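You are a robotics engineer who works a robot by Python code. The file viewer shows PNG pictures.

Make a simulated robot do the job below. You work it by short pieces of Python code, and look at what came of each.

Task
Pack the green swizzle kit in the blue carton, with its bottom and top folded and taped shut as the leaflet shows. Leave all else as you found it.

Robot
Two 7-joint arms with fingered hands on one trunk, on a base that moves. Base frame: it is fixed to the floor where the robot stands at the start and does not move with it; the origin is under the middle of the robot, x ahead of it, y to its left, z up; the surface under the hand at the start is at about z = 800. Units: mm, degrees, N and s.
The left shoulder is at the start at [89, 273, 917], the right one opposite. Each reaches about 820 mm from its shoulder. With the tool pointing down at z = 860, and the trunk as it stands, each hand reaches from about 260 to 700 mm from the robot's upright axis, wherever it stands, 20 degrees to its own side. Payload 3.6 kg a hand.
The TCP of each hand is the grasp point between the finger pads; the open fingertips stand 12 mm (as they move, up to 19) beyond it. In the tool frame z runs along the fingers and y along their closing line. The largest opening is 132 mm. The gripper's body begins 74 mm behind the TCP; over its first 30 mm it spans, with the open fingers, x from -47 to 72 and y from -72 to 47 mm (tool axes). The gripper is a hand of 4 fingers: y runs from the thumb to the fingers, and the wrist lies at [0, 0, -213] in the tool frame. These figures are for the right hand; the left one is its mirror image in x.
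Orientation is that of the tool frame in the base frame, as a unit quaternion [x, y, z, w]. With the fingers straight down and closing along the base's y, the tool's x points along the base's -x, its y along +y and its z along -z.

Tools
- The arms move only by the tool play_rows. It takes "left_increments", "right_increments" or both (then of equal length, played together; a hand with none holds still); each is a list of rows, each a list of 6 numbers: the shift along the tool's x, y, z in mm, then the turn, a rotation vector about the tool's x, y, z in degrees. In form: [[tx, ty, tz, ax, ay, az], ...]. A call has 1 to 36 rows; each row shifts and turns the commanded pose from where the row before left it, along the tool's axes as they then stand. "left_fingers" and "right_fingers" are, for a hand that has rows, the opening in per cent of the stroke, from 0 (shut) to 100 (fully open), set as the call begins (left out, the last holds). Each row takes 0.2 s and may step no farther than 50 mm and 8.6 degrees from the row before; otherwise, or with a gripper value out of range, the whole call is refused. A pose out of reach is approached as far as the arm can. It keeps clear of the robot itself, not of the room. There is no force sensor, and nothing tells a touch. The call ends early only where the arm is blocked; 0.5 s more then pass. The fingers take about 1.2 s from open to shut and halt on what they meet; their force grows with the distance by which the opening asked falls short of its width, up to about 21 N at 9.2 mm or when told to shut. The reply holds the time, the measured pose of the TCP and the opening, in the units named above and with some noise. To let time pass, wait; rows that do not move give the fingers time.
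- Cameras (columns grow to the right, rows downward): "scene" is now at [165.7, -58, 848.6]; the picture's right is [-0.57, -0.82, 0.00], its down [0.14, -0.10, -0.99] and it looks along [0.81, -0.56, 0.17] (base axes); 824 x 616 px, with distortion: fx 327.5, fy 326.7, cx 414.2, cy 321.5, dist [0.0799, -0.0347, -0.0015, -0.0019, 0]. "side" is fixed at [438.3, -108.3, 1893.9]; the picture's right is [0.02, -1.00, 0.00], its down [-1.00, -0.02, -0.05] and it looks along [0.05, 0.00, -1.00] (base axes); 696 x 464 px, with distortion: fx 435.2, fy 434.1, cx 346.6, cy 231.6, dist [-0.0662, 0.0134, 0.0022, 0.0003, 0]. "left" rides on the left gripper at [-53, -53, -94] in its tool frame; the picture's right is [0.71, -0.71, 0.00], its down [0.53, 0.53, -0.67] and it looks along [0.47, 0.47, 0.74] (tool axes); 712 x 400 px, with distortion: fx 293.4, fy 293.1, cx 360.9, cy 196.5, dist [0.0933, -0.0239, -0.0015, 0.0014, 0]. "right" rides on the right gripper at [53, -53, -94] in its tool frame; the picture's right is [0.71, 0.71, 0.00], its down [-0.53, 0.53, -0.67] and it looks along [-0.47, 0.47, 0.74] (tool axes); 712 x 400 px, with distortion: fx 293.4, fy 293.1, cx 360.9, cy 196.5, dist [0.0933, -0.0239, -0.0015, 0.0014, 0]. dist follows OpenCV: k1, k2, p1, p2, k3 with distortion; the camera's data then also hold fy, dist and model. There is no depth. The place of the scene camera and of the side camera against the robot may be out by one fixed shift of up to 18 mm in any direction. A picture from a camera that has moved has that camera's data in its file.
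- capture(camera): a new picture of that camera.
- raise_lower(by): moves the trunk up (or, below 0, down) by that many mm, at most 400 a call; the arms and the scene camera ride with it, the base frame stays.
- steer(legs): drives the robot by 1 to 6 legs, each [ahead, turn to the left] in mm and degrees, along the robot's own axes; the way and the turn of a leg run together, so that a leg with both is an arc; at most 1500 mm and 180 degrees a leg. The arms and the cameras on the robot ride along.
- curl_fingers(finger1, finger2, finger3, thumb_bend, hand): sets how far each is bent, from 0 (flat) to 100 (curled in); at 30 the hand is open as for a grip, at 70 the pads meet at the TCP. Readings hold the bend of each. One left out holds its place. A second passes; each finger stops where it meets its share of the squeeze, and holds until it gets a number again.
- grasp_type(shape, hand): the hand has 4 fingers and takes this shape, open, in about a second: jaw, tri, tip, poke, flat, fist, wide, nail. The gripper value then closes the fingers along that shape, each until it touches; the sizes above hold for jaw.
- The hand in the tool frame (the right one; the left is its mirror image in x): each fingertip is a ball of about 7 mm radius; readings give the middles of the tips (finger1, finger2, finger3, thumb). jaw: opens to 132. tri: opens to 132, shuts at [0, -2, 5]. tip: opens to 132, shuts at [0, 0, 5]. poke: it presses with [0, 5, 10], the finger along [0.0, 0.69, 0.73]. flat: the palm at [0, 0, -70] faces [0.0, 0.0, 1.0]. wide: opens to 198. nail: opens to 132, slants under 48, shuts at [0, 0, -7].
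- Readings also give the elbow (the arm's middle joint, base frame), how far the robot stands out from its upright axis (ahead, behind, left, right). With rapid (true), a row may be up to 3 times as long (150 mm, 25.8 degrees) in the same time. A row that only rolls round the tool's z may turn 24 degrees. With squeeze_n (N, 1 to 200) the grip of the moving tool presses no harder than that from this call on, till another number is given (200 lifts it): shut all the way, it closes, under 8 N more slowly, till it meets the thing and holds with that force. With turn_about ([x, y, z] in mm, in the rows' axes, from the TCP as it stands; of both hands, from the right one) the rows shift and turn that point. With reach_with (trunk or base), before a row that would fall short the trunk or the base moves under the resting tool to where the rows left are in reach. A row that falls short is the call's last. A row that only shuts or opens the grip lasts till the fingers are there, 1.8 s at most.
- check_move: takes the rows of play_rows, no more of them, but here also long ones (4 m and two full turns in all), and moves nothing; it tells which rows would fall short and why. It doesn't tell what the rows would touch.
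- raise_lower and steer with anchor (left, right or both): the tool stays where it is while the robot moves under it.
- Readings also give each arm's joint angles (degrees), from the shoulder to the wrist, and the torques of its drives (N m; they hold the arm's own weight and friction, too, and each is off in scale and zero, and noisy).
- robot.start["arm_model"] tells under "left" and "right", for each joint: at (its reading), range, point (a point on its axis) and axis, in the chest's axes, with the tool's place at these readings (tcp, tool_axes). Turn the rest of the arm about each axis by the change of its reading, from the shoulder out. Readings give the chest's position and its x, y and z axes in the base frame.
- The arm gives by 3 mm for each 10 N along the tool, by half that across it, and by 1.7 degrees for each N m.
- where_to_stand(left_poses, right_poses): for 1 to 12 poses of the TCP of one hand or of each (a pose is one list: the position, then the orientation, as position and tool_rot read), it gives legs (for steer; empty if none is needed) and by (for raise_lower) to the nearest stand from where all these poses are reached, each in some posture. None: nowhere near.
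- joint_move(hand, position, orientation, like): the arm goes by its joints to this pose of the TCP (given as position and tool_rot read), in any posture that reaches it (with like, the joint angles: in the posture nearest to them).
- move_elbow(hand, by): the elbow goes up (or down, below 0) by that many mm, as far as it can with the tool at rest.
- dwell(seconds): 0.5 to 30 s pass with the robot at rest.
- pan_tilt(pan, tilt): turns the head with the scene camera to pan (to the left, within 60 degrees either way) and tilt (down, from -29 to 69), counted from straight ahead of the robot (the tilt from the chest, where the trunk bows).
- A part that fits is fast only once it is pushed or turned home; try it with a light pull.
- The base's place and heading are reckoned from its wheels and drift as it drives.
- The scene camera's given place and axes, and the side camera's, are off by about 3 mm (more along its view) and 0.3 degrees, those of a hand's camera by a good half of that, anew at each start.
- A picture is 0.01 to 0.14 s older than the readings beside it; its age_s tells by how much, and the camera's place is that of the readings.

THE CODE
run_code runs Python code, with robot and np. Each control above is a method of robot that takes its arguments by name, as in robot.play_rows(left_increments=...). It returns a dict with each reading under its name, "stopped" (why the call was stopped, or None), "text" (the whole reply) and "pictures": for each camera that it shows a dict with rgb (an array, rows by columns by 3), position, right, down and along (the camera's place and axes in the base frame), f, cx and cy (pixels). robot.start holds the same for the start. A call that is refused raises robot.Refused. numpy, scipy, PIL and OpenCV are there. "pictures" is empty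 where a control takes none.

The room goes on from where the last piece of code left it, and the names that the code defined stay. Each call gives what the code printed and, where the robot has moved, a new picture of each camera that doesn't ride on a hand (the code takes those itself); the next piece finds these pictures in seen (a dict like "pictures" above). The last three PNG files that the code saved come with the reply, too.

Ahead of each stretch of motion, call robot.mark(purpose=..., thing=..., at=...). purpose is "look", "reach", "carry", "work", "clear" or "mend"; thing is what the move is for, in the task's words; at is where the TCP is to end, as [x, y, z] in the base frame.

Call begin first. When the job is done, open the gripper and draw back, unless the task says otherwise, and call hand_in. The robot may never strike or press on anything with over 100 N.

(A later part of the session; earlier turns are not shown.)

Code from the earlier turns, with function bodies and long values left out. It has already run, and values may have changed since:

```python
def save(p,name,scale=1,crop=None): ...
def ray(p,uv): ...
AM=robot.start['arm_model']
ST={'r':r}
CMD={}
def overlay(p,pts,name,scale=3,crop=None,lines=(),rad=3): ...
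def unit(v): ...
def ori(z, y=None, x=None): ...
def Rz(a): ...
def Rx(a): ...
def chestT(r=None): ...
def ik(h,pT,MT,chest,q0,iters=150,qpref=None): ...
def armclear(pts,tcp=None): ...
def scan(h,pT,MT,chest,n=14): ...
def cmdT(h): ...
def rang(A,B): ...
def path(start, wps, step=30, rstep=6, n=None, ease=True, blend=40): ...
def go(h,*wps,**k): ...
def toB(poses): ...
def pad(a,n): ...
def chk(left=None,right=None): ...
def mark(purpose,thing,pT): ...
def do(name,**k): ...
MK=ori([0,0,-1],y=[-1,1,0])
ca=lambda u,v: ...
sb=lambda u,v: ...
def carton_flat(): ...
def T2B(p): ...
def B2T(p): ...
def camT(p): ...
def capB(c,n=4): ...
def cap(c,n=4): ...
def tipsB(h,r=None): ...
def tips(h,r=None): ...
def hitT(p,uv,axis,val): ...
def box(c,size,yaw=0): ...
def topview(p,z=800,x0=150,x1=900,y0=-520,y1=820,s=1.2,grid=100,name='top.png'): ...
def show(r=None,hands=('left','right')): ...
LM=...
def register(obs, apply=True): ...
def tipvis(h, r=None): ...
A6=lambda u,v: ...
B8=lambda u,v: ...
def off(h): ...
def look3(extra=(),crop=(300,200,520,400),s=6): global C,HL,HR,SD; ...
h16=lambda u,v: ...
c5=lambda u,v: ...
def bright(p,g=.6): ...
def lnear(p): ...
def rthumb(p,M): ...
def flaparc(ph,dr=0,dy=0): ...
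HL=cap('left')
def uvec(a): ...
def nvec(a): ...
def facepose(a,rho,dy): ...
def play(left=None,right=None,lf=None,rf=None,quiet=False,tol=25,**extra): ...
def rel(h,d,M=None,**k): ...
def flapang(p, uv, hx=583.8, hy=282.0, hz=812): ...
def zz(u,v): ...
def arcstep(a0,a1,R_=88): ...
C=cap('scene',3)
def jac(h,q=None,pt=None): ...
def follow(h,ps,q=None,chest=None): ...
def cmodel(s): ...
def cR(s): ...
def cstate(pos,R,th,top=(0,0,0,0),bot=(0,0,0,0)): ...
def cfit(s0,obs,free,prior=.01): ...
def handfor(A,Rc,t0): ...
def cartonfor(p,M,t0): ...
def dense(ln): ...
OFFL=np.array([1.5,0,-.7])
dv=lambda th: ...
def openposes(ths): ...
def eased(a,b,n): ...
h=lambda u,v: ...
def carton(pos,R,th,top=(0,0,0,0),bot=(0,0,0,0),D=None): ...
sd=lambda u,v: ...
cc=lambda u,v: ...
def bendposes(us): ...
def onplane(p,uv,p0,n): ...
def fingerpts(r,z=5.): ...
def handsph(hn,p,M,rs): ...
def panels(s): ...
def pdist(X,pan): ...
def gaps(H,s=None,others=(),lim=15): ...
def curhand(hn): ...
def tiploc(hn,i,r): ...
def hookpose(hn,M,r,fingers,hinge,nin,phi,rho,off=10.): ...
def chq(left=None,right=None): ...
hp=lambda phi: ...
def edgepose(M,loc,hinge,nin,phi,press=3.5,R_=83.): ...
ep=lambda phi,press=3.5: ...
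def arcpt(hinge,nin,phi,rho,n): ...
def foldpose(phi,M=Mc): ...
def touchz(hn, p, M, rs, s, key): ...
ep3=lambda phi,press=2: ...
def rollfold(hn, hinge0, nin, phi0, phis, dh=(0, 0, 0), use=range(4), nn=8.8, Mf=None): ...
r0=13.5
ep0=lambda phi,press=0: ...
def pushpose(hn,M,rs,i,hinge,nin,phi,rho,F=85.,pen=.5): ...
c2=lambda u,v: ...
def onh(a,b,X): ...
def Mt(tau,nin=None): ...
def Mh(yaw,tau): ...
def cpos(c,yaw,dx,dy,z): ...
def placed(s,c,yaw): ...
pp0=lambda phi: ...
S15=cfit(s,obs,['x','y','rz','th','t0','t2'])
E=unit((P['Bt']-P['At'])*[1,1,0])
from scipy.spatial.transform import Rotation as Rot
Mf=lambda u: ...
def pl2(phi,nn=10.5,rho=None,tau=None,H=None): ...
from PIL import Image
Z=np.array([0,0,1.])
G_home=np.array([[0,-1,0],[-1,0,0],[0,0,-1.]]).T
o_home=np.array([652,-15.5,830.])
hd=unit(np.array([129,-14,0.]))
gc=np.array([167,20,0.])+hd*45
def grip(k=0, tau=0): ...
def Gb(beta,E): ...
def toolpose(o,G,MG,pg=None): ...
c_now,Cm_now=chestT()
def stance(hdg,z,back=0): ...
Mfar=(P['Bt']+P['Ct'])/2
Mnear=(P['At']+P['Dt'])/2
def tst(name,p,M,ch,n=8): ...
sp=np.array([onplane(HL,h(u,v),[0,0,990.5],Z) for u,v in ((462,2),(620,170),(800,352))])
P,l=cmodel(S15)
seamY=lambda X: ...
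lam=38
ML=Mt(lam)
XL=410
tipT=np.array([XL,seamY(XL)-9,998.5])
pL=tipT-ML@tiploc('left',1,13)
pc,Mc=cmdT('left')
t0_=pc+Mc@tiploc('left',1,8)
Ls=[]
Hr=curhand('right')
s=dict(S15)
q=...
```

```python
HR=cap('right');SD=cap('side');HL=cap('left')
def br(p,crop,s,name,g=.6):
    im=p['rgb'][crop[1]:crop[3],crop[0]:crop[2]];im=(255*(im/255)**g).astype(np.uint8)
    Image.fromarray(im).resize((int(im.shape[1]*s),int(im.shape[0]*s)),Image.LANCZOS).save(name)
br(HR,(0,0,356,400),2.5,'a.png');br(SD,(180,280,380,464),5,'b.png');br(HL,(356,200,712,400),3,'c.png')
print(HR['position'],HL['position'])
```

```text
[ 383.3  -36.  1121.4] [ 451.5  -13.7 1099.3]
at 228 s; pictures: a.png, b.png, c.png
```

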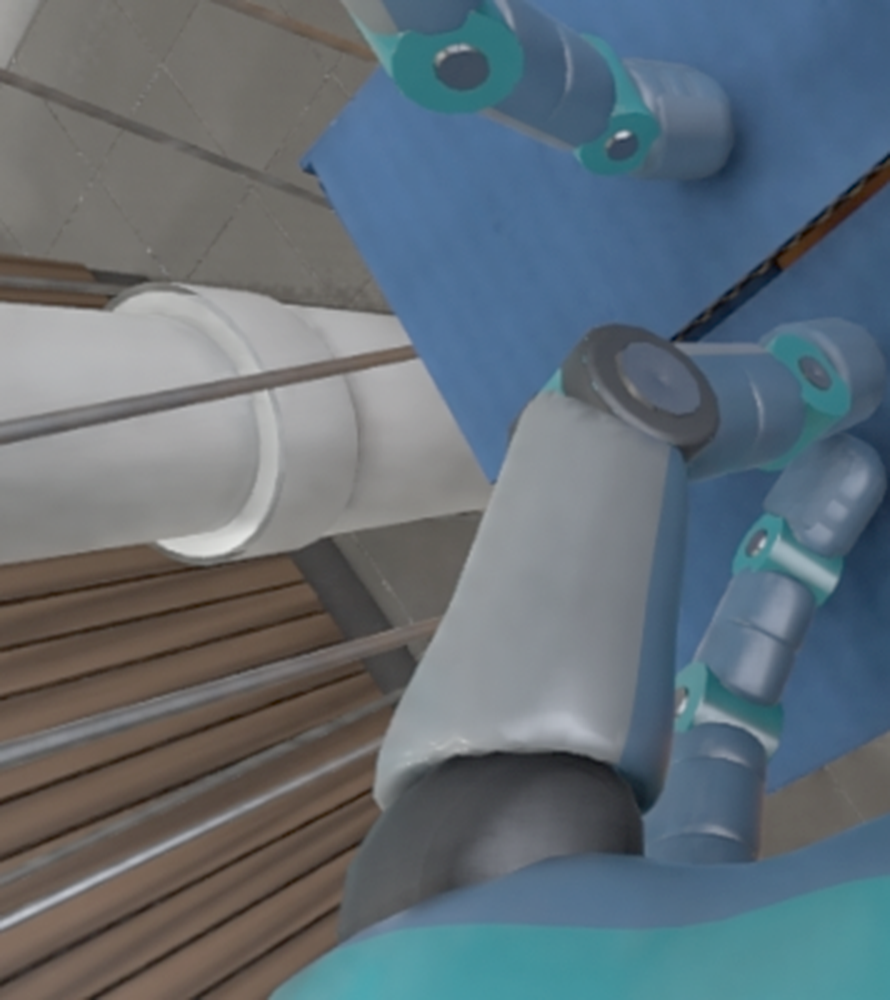

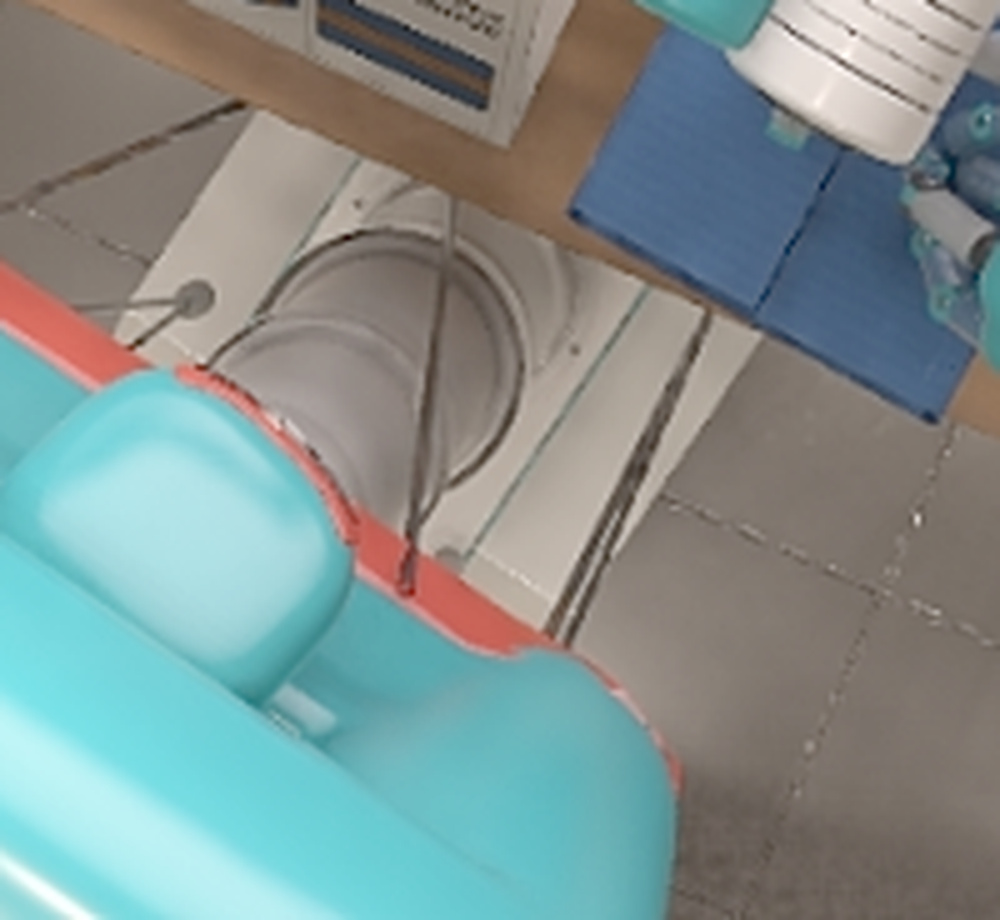

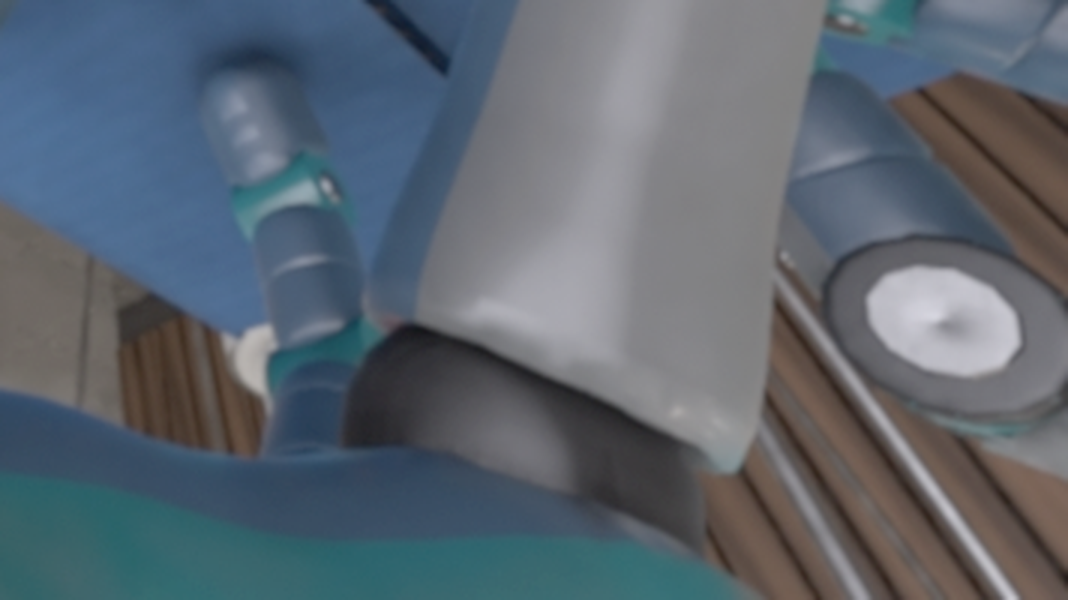

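```python
def line3(pa,uva,pb,uvb):
    oa=np.array(pa['position']);ob=np.array(pb['position'])
    rr=lambda p,uv:(lambda r:np.array(r[1]) if isinstance(r,tuple) else np.array(r))(ray(p,uv))
    na=np.cross(rr(pa,uva[0]),rr(pa,uva[1]));nb=np.cross(rr(pb,uvb[0]),rr(pb,uvb[1]))
    f=lambda z:np.linalg.solve(np.array([na,nb,[0,0,1.]]),[na@oa,nb@ob,z]);return f
s5=lambda u,v:(180+u/5,280+v/5);hh=lambda u,v:(u/2.5,v/2.5)
for nm,a,b in (('front',[s5(452,200),s5(407,580)],[hh(0,432),hh(415,352)]),('r1',[s5(706,315),s5(550,637)],[hh(0,752),hh(436,626)]),('r2',[s5(706,315),s5(568,643)],[hh(0,920),hh(395,735)]),('r1b',[s5(706,315),s5(568,643)],[hh(0,752),hh(436,626)])):
    f=line3(SD,a,HR,b);print(nm,[f(z).round().tolist() for z in (300,760,800,1060)])
for uv in ((330,560),(400,680),(100,280)): print(onplane(HR,hh(*uv),[0,0,0],Z).round())
for uv in ((130,345),(165,315)): print(onplane(HL,(356+uv[0]/3,200+uv[1]/3),[0,0,0],Z).round())
for uv in ((250,110),(760,335)): print('edge',onplane(SD,s5(*uv),[0,0,800],Z).round())
```

```text
Traceback (most recent call last):
  File "code132", line 8, in <module>
    f=line3(SD,a,HR,b);print(nm,[f(z).round().tolist() for z in (300,760,800,1060)])
                                 ~^^^
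  File "code132", line 5, in <lambda>
    f=lambda z:np.linalg.solve(np.array([na,nb,[0,0,1.]]),[na@oa,nb@ob,z]);return f
                               ~~~~~~~~^^^^^^^^^^^^^^^^^^
ValueError: setting an array element with a sequence. The requested array has an inhomogeneous shape after 1 dimensions. The detected shape was (3,) + inhomogeneous part.
at 228 s; pictures: none, as the robot has not moved
```

```python
def line3(pa,uva,pb,uvb):
    oa=np.array(pa['position']);ob=np.array(pb['position'])
    rr=lambda p,uv:np.ravel(ray(p,uv))[-3:]
    na=np.cross(rr(pa,uva[0]),rr(pa,uva[1]));nb=np.cross(rr(pb,uvb[0]),rr(pb,uvb[1]))
    return lambda z:np.linalg.solve(np.array([na,nb,[0,0,1.]]),[na@oa,nb@ob,z])
for nm,a,b in (('front',[s5(452,200),s5(407,580)],[hh(0,432),hh(415,352)]),('r1',[s5(706,315),s5(550,637)],[hh(0,752),hh(436,626)]),('r2',[s5(706,315),s5(568,643)],[hh(0,920),hh(395,735)]),('r1b',[s5(706,315),s5(568,643)],[hh(0,752),hh(436,626)])):
    f=line3(SD,a,HR,b);print(nm,[f(z).round().tolist() for z in (300,760,800,1060)])
for uv in ((330,560),(400,680),(100,280)): print(onplane(HR,hh(*uv),[0,0,0],Z).round())
for uv in ((130,345),(165,315)): print(onplane(HL,(356+uv[0]/3,200+uv[1]/3),[0,0,0],Z).round())
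for uv in ((250,110),(760,335)): print('edge',onplane(SD,s5(*uv),[0,0,800],Z).round())
```

```text
front [[233.0, 266.0, 300.0], [181.0, 174.0, 760.0], [176.0, 166.0, 800.0], [146.0, 114.0, 1060.0]]
r1 [[123.0, 24.0, 300.0], [134.0, 40.0, 760.0], [135.0, 41.0, 800.0], [141.0, 50.0, 1060.0]]
r2 [[103.0, 24.0, 300.0], [45.0, 34.0, 760.0], [40.0, 35.0, 800.0], [7.0, 41.0, 1060.0]]
r1b [[120.0, 24.0, 300.0], [143.0, 36.0, 760.0], [145.0, 37.0, 800.0], [158.0, 44.0, 1060.0]]
[-1114.   669.     0.]
[-1140.   380.     0.]
[-1193.  1462.     0.]
[-1223.  1470.     0.]
[-1179.  1306.     0.]
edge [210. 288. 800.]
edge [212.  10. 800.]
at 228 s; pictures: none, as the robot has not moved
```

```python
lam=40;ML=Mt(lam);tipT=np.array([XL,seamY(XL)-9,998.5])
Ls=[]
for u,w in zip((.1,.25,.42,.6,.76,.9,.98,1),(0,.05,.15,.35,.58,.8,.95,1)):
    M=Mt(lam*u);tp=t0_*(1-w)+(tipT-OFFL*[1,1,0])*w;tp[2]=998.5-5*max(0,(w-.8)/.2);Ls.append((tp-M@tiploc('left',1,8+5*u),M))
mark('work','long flaps',Ls[-1][0])
play(left=Ls,lf=10)
s=dict(S15);s['t1']=s['t3']=90;s['t0']=90;s['t2']=90
look3(cmodel(s)[1],crop=(300,50,824,560),s=2);print(tips('left'),tips('right'))
overlay(C,tips('left'),'c.png',3,(340,100,780,480))
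```

```text
t 230.5 stopped None []
left T [ 408.2    3.6 1007.7] x [-1.0, 0.08, 0.0] y [0.06, 0.76, -0.64] z [-0.05, -0.64, -0.77] w 11.8 jaw [66.0, 67.0, 66.0, 67.0]
   err [0.2 1.1 2. ] [ 0.1  0.1 -0.2] q [74.7, 19.5, -78.5, 92.7, -107.1, 44.1, 4.1] elb [ 428.7  426.9 1209.8] leaf 87 tq [11.11, 2.37, 3.63, 0.12, -0.03, 0.11, 0.0]
chest [  40.4  203.1 1274.9] heading -9.9
[[ 422.3   -1.6 1003. ]
 [ 407.9    9.   996.5]
 [ 394.3    1.  1003.5]
 [ 406.9  -10.1 1011.8]] [[ 361.4  -19.2 1005.4]
 [ 349.8  -28.2  996.1]
 [ 336.2  -17.5 1001.5]
 [ 348.6   -8.8 1010.8]]
at 230 s; pictures: scene, side, a.png, b.png, c.png
```

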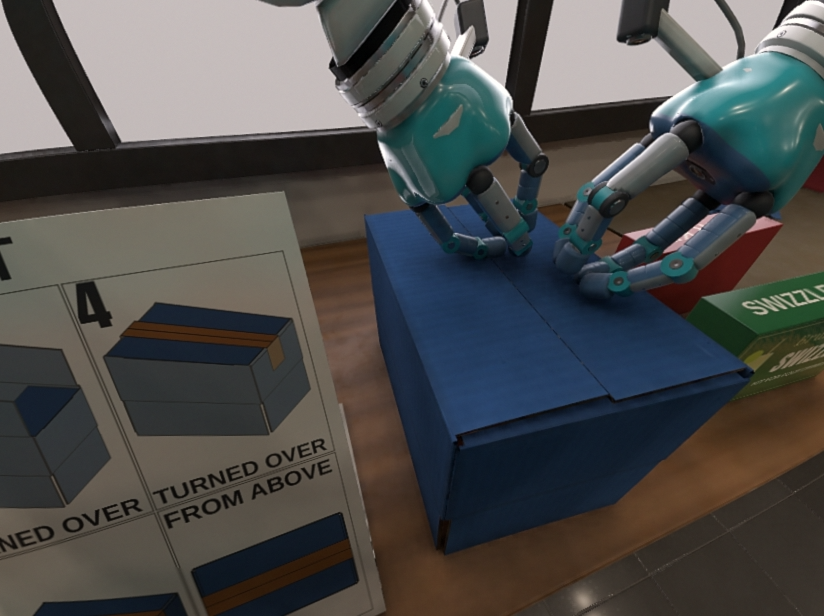

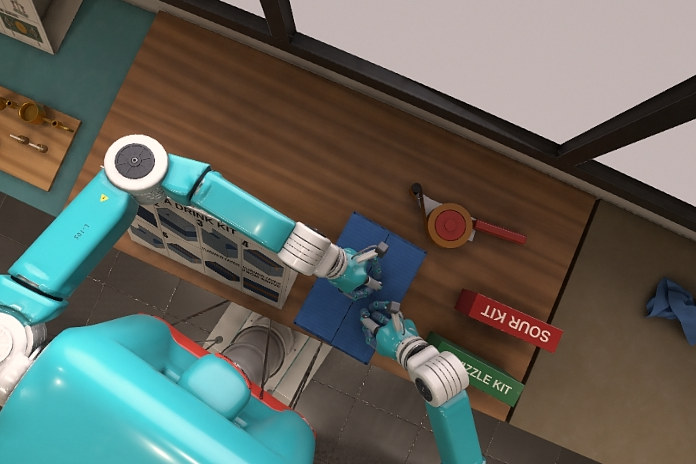

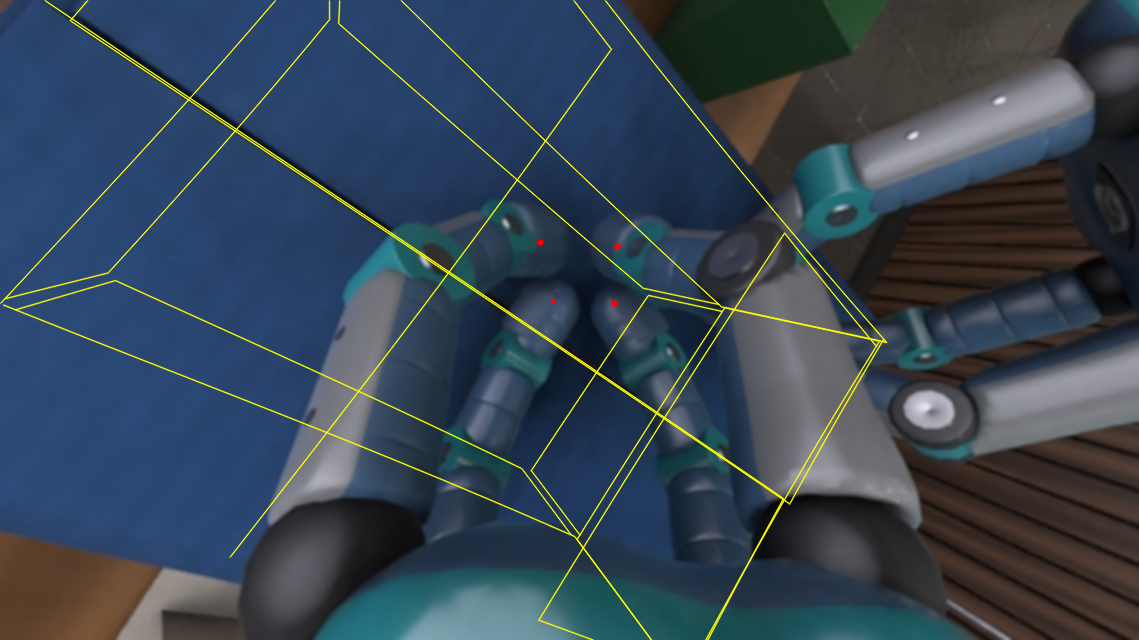

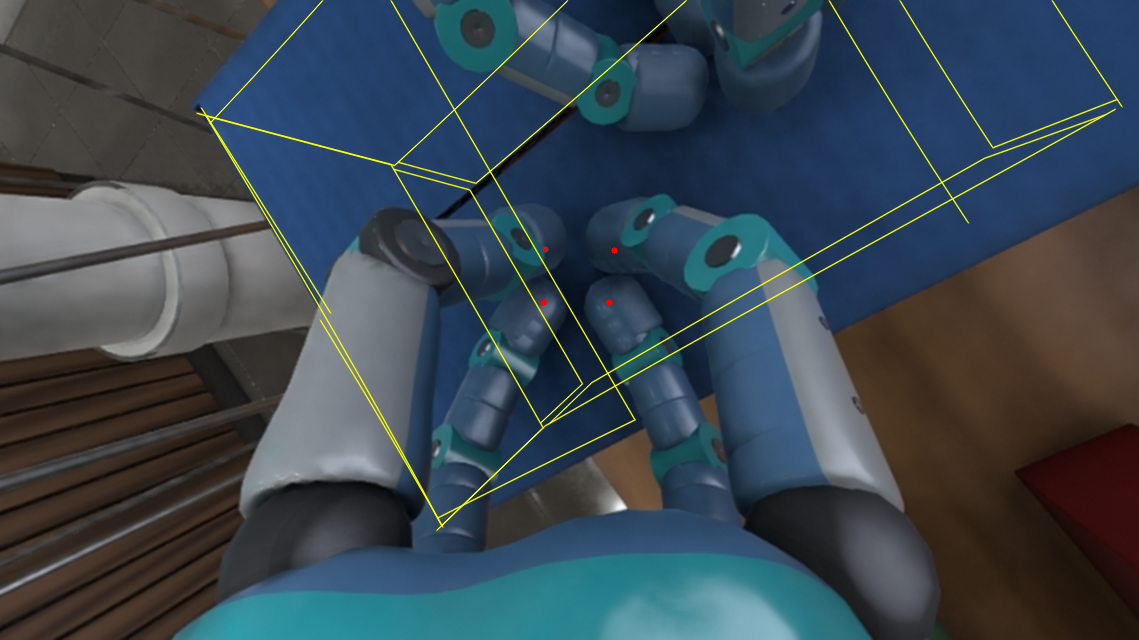

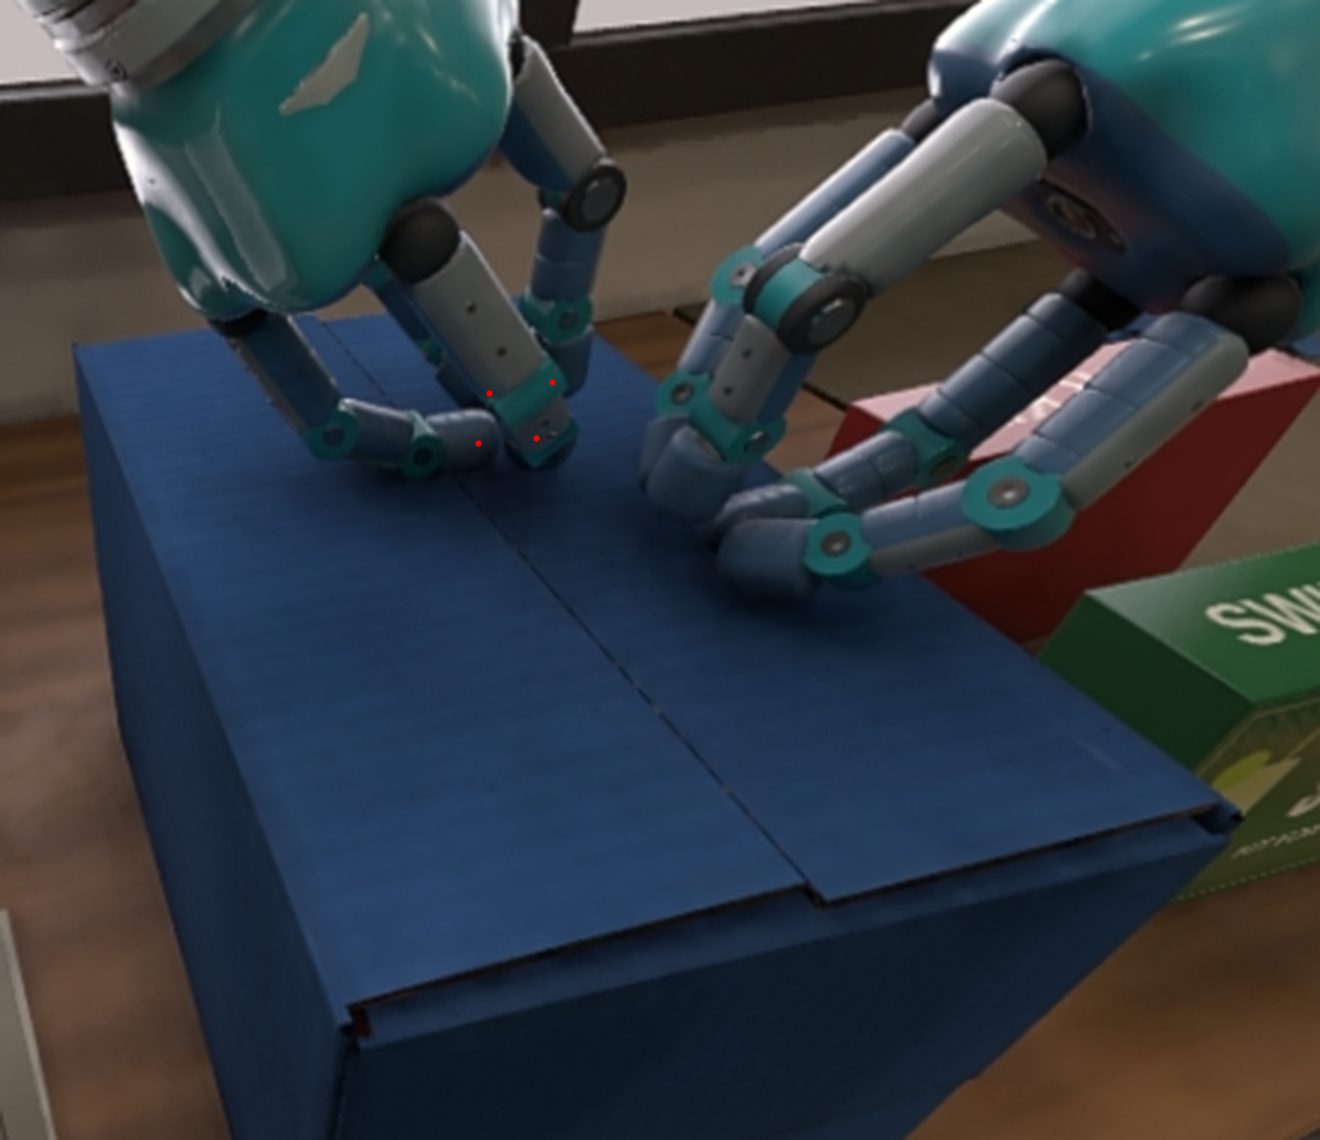

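```python
MG=grip(0,0);pP,MP=toolpose(o_home,G_home,MG);dh_=13.5;B0=np.array([41,203,0.])
pre=np.array([600,-232,1065.]);pre0=B0+Rz(-dh_)@(pre-B0);Mpre=Rot.from_rotvec([0,np.radians(-10),0]).as_matrix()@MP;Mpre0=Rz(-dh_)@Mpre
print(pre0,Mpre[:,2])
pr,Mr=cmdT('right')
Mv=lambda a,l:Rx(l)@Rz(a)@ori([0,0,-1],x=[1,0,0])
Rp=path((pr,Mr),[(pr+[0,-12,22],Mr),(np.array([370,-140,1060.]),Mv(25,25)),(np.array([415,-240,1065.]),Mv(90,10)),(np.array([455,-310,1065.]),Mv(160,0)),(pre0,Mpre0)],step=40,rstep=8.3)
print(len(Rp));Hl=curhand('left')
print([gaps(handsph('right',p,M,r0),None,[Hl],15) for p,M in Rp][:14])
print(chq(right=Rp));F=follow('right',Rp);print([f[0].round().tolist() for f in F[::6]],F[-1][0].round(),max(f[1] for f in F))
ch=stance(-9.9+dh_,1200);o=ik('right',pre-[0,0,75],Mpre,ch,F[-1][0]);print(o[0].round(),o[1]);o=ik('right',pP,MP,ch,o[0]);print(o[0].round(),o[1],o[2].round())
```

```text
[ 483.  -350.5 1065. ] [ 0.2  0.  -1. ]
29
[{}, {}, {}, {}, {}, {}, {}, {}, {}, {}, {}, {}, {}, {}]
every row is in reach
[[20.0, 49.0, -22.0, 126.0, 80.0, -82.0, 132.0], [35.0, 60.0, -21.0, 107.0, 92.0, -101.0, 78.0], [42.0, 63.0, -26.0, 97.0, 84.0, -104.0, 21.0], [49.0, 63.0, -33.0, 86.0, 78.0, -104.0, -36.0], [51.0, 66.0, -37.0, 82.0, 74.0, -96.0, -90.0]] [  50.   67.  -37.   81.   75.  -90. -119.] 0.11280633308046828
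[  50.   67.  -37.   81.   75.  -89. -119.] 0.004094779016551452
[  56.   43.  -47.   37.   69.  -80. -138.] 0.07661138510163004 [[  74.  -10. 1201.]
 [  94.  -74. 1210.]
 [ 167. -123. 1177.]
 [ 354. -215. 1105.]
 [ 444. -237. 1078.]
 [ 637. -227. 1043.]
 [ 637. -227.  988.]]
at 230 s; pictures: scene, side
```

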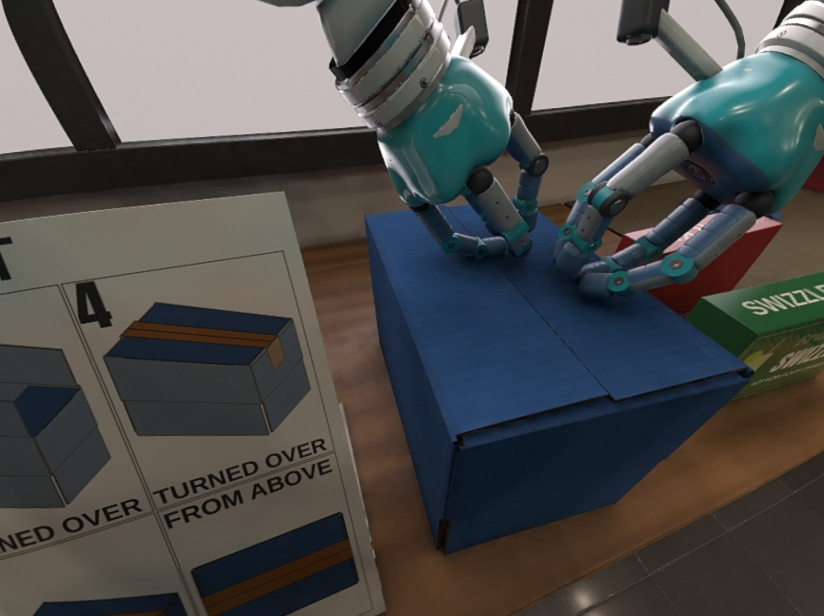

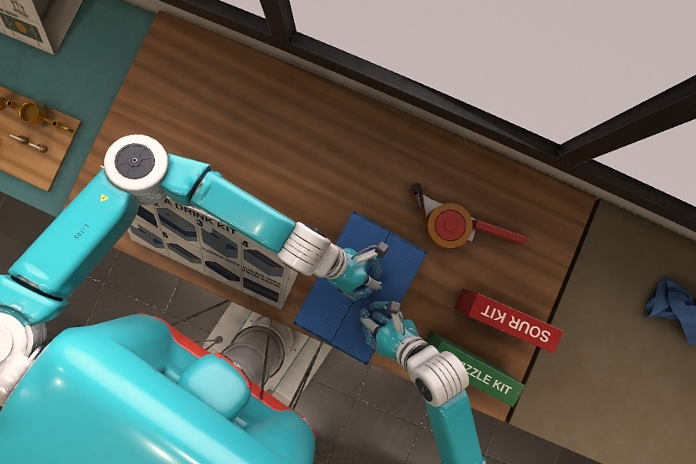

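```python
mark('reach','tape gun',pP)
play(left=rel('left',[0,0,-6],n=1),right=[cmdT('right')]+Rp[:4],quiet=True)
play(right=Rp[4:],rf=60)
show(hands=('left',));print(tips('left'))
HR=cap('right');save(HR,'b.png') if False else br(HR,(0,0,712,400),1.6,'b.png',.8)
C=cap('scene');overlay(C,tips('left'),'c.png',3,(340,100,780,480))
```

```text
t 238.2 stopped None []
right T [ 485.5 -351.5 1064.4] x [-0.78, -0.61, -0.1] y [-0.6, 0.79, -0.14] z [0.17, -0.05, -0.99] w 78.6 jaw [46.0, 46.0, 46.0, 46.0]
   err [ 2.5 -1.  -0.6] [-0.3  0.2 -0.1] q [51.6, 68.3, -39.7, 80.8, 76.0, -88.6, -118.4] elb [ 162.9 -358.5 1242.3] leaf 492 tq [11.4, 9.61, 5.71, 1.45, -0.05, 0.21, 0.0]
chest [  40.2  203.3 1275. ] heading -9.9
t 238.2 stopped None []
left T [ 408.7    1.5 1007.6] x [-1.0, 0.08, 0.0] y [0.06, 0.76, -0.65] z [-0.05, -0.64, -0.76] w 12.1 jaw [66.0, 66.0, 66.0, 67.0]
   err [ 0.7 -1.   7.9] [-0.3  0.  -0.3] q [74.6, 19.4, -78.5, 92.5, -107.2, 43.8, 3.9] elb [ 427.7  428.2 1209.8] leaf 87 tq [7.92, 2.97, -0.73, -0.96, -0.12, 1.38, -0.01]
chest [  40.2  203.3 1275. ] heading -9.9
[[ 422.7   -3.7 1002.9]
 [ 409.9    8.4  995.8]
 [ 394.8   -1.1 1003.4]
 [ 407.3  -12.2 1011.8]]
at 238 s; pictures: scene, side, b.png, c.png
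```

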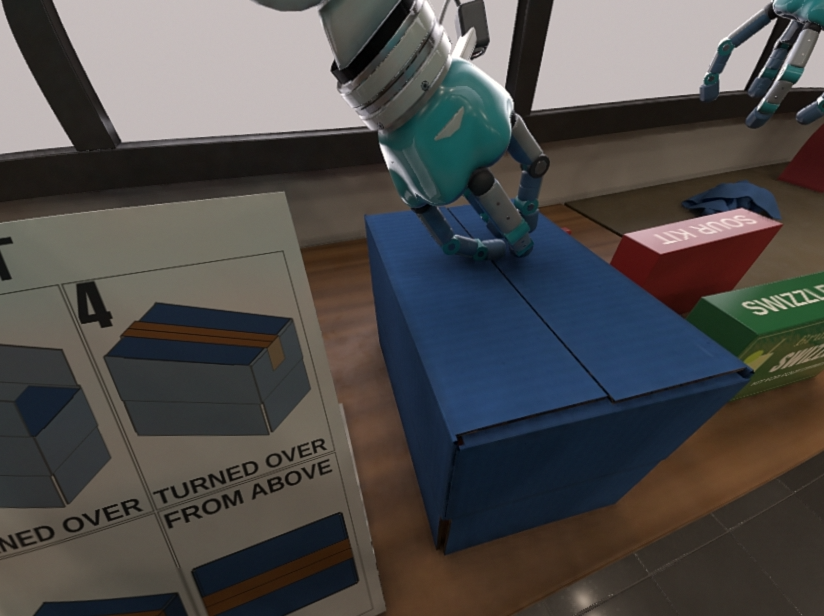

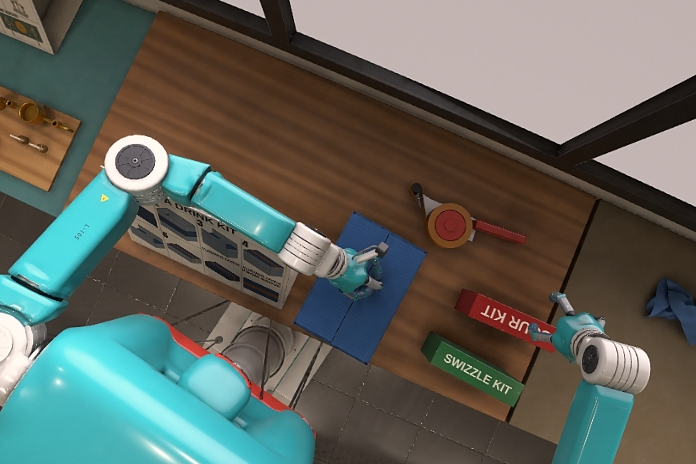

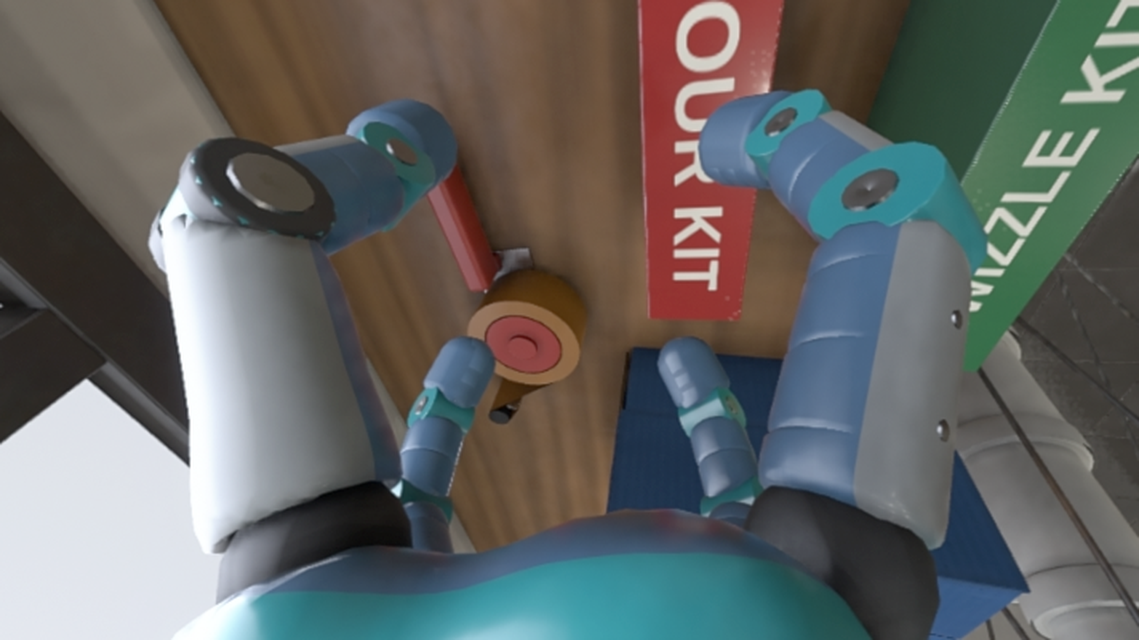

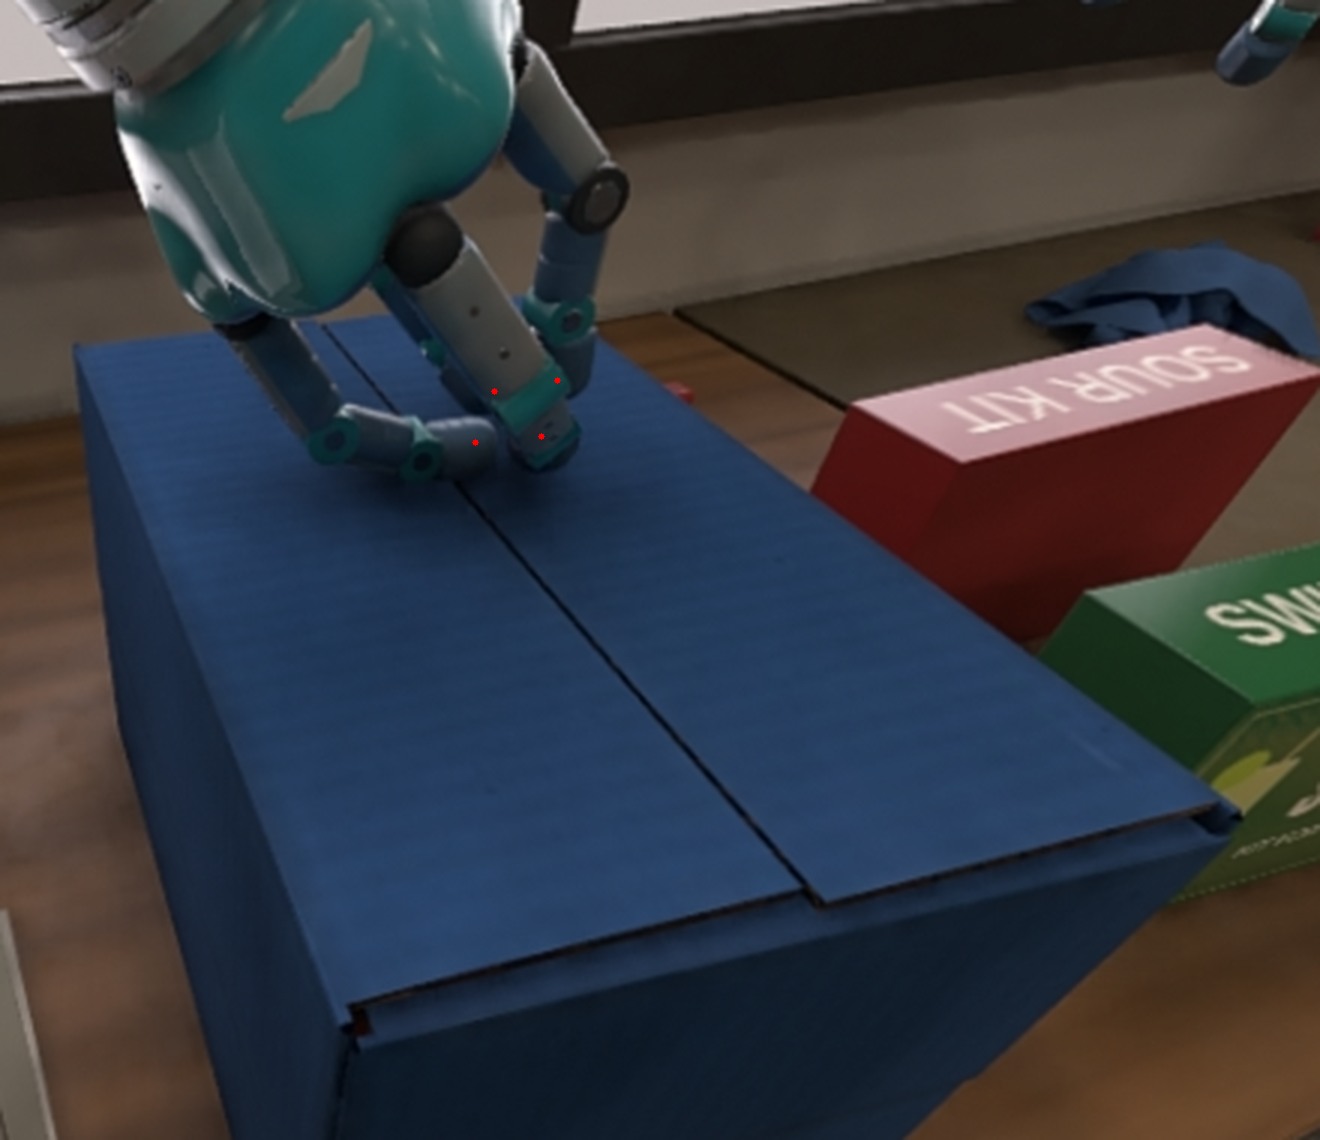

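```python
cmdL=CMD['left'];cmdR=CMD['right']
mark('reach','tape gun',pP)
r=do('steer',legs=[[0,dh_]],anchor='left');print(r['text'][:300]);show()
C=cap('scene');overlay(C,tips('left'),'c.png',2,(300,50,824,560))
```

```text
time: 241.4
left_position: [370.1, -154.9, 1007.0]
left_tool_rot: [0.223, 0.912, -0.336, -0.077]
left_width: 12.4
left_shape: jaw
left_bend: [66.0, 66.0, 66.0, 67.0]
left_fingertips: [[-14.4, -0.1, 6.2], [-0.6, 13.0, 4.5], [13.7, -0.1, 5.6], [-0.2, -12.9, 5.7]]
left_joint angles: [77.2, 5.6, -77.4, 
t 241.4 stopped None []
left T [ 414.8    5.9 1007. ] x [-1.0, 0.06, -0.01] y [0.05, 0.76, -0.65] z [-0.03, -0.65, -0.76] w 12.4 jaw [66.0, 66.0, 66.0, 67.0]
   err [6.8 3.5 7.3] [-0.4 -0.5  0.7] q [77.2, 5.6, -77.4, 78.8, -96.2, 45.4, -14.6] elb [ 356.1  425.4 1205.7] leaf 84 tq [6.68, -0.72, -1.87, 0.95, 0.49, 1.39, 0.09]
right T [ 605.9 -226.9 1063.6] x [-0.61, -0.78, -0.11] y [-0.77, 0.62, -0.13] z [0.17, 0.0, -0.98] w 78.6 jaw [46.0, 46.0, 46.0, 46.0]
   err [122.9 123.6  -1.4] [ 0.1 -0.  14. ] q [51.6, 67.6, -39.5, 82.1, 75.8, -88.9, -116.6] elb [ 298.  -320.7 1238. ] leaf 441 tq [11.59, 9.75, 6.0, 1.63, 0.01, 0.08, -0.07]
chest [  43.7  192.6 1274. ] heading 4.2
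at 241 s; pictures: scene, side, c.png
```

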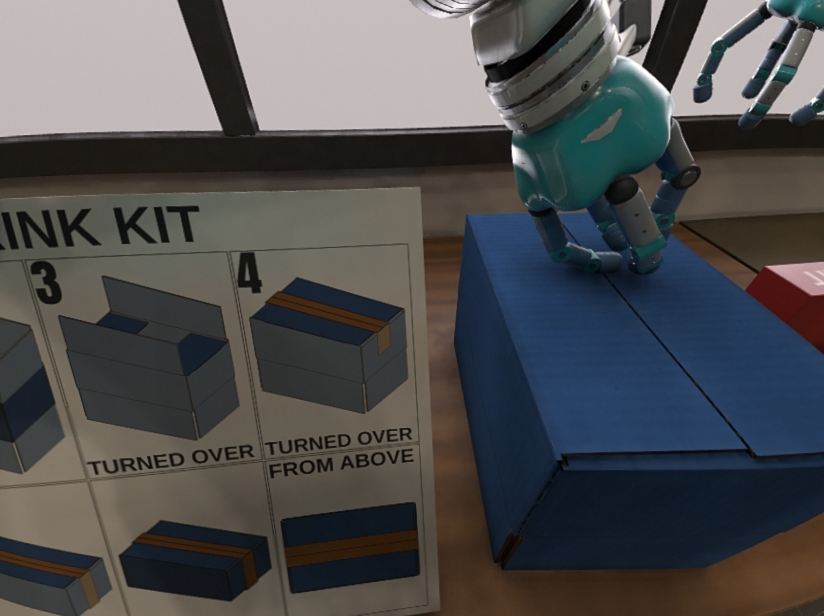

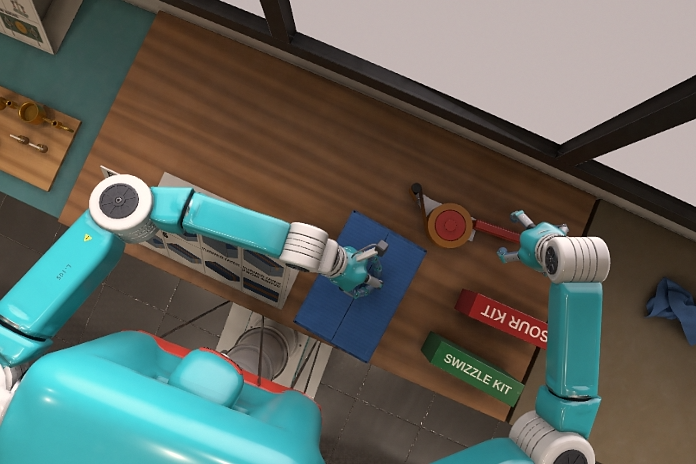

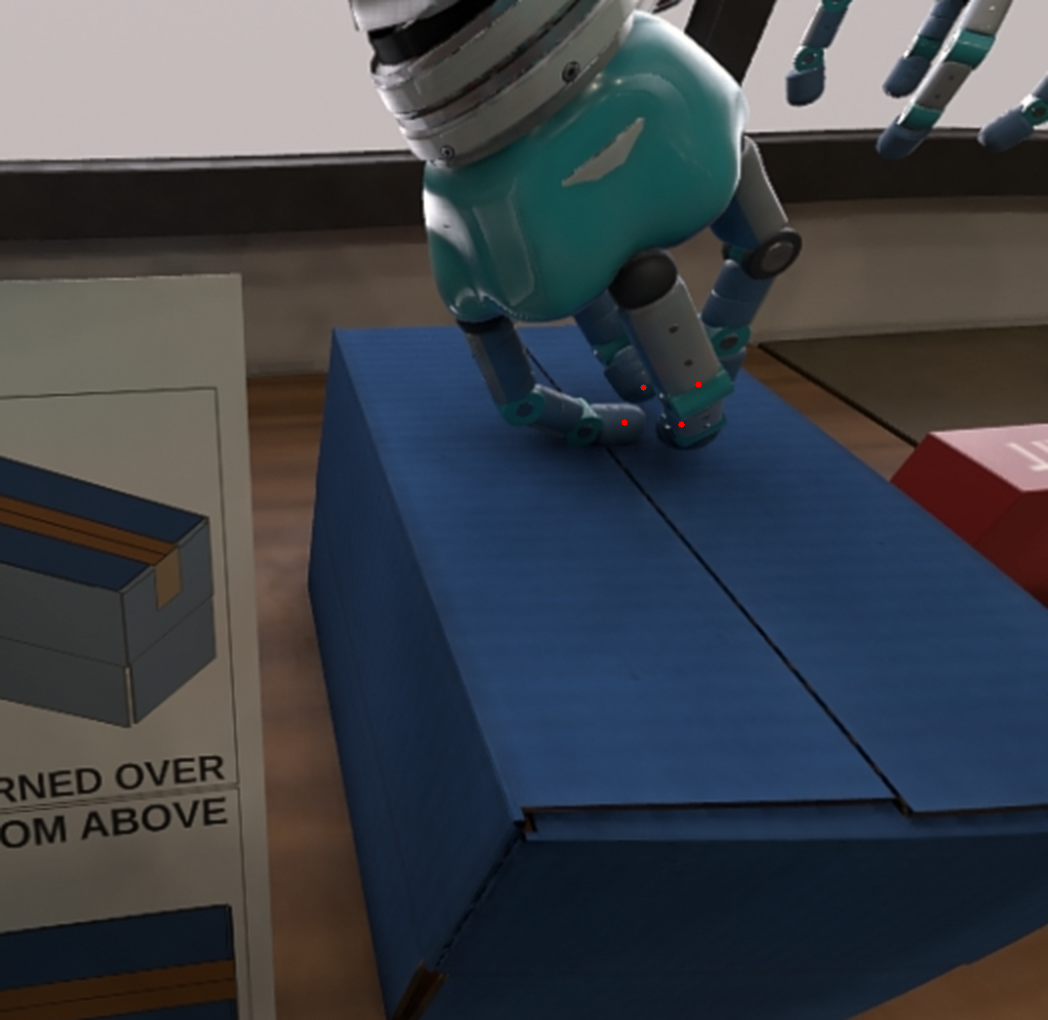

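```python
r=do('raise_lower',by=-70,anchor='left');show()
C=cap('scene');HR=cap('right');SD=cap('side')
pts=[LM[k] for k in ('leafTR','footFR')]+[[423,-225,930],[476,-225,930],[423,-435,930],[476,-435,930],LM['hub'],LM['roller'],LM['grNLt'],LM['grFLt']]
overlay(C,pts,'c.png',1.6);overlay(HR,pts,'b.png',1.8);overlay(SD,np.r_[tips('right'),tips('left'),pts],'a.png',4,(300,160,620,420))
```

```text
t 243.2 stopped None []
left T [ 413.5    5.9 1010.2] x [-1.0, 0.06, -0.01] y [0.05, 0.76, -0.65] z [-0.03, -0.65, -0.76] w 12.4 jaw [66.0, 64.0, 66.0, 66.0]
   err [ 5.5  3.4 10.5] [-0.5 -0.5  0.7] q [83.9, 8.3, -72.0, 83.4, -93.2, 50.8, -10.3] elb [ 368.5  431.4 1177.5] leaf 86 tq [10.58, 1.96, 3.33, 0.22, -0.18, 0.02, 0.02]
right T [ 605.7 -227.6  994.1] x [-0.61, -0.78, -0.11] y [-0.77, 0.62, -0.14] z [0.18, -0.0, -0.98] w 78.6 jaw [46.0, 46.0, 46.0, 46.0]
   err [122.7 122.9 -70.9] [-0.1 -0.1 13.9] q [48.6, 65.2, -32.9, 82.5, 71.9, -92.2, -117.5] elb [ 297.3 -320.  1154.3] leaf 412 tq [11.41, 9.68, 5.49, 1.89, -0.03, 0.14, -0.01]
chest [  45.   192.3 1205.5] heading 4.2
at 243 s; pictures: scene, side, c.png, b.png, a.png
```

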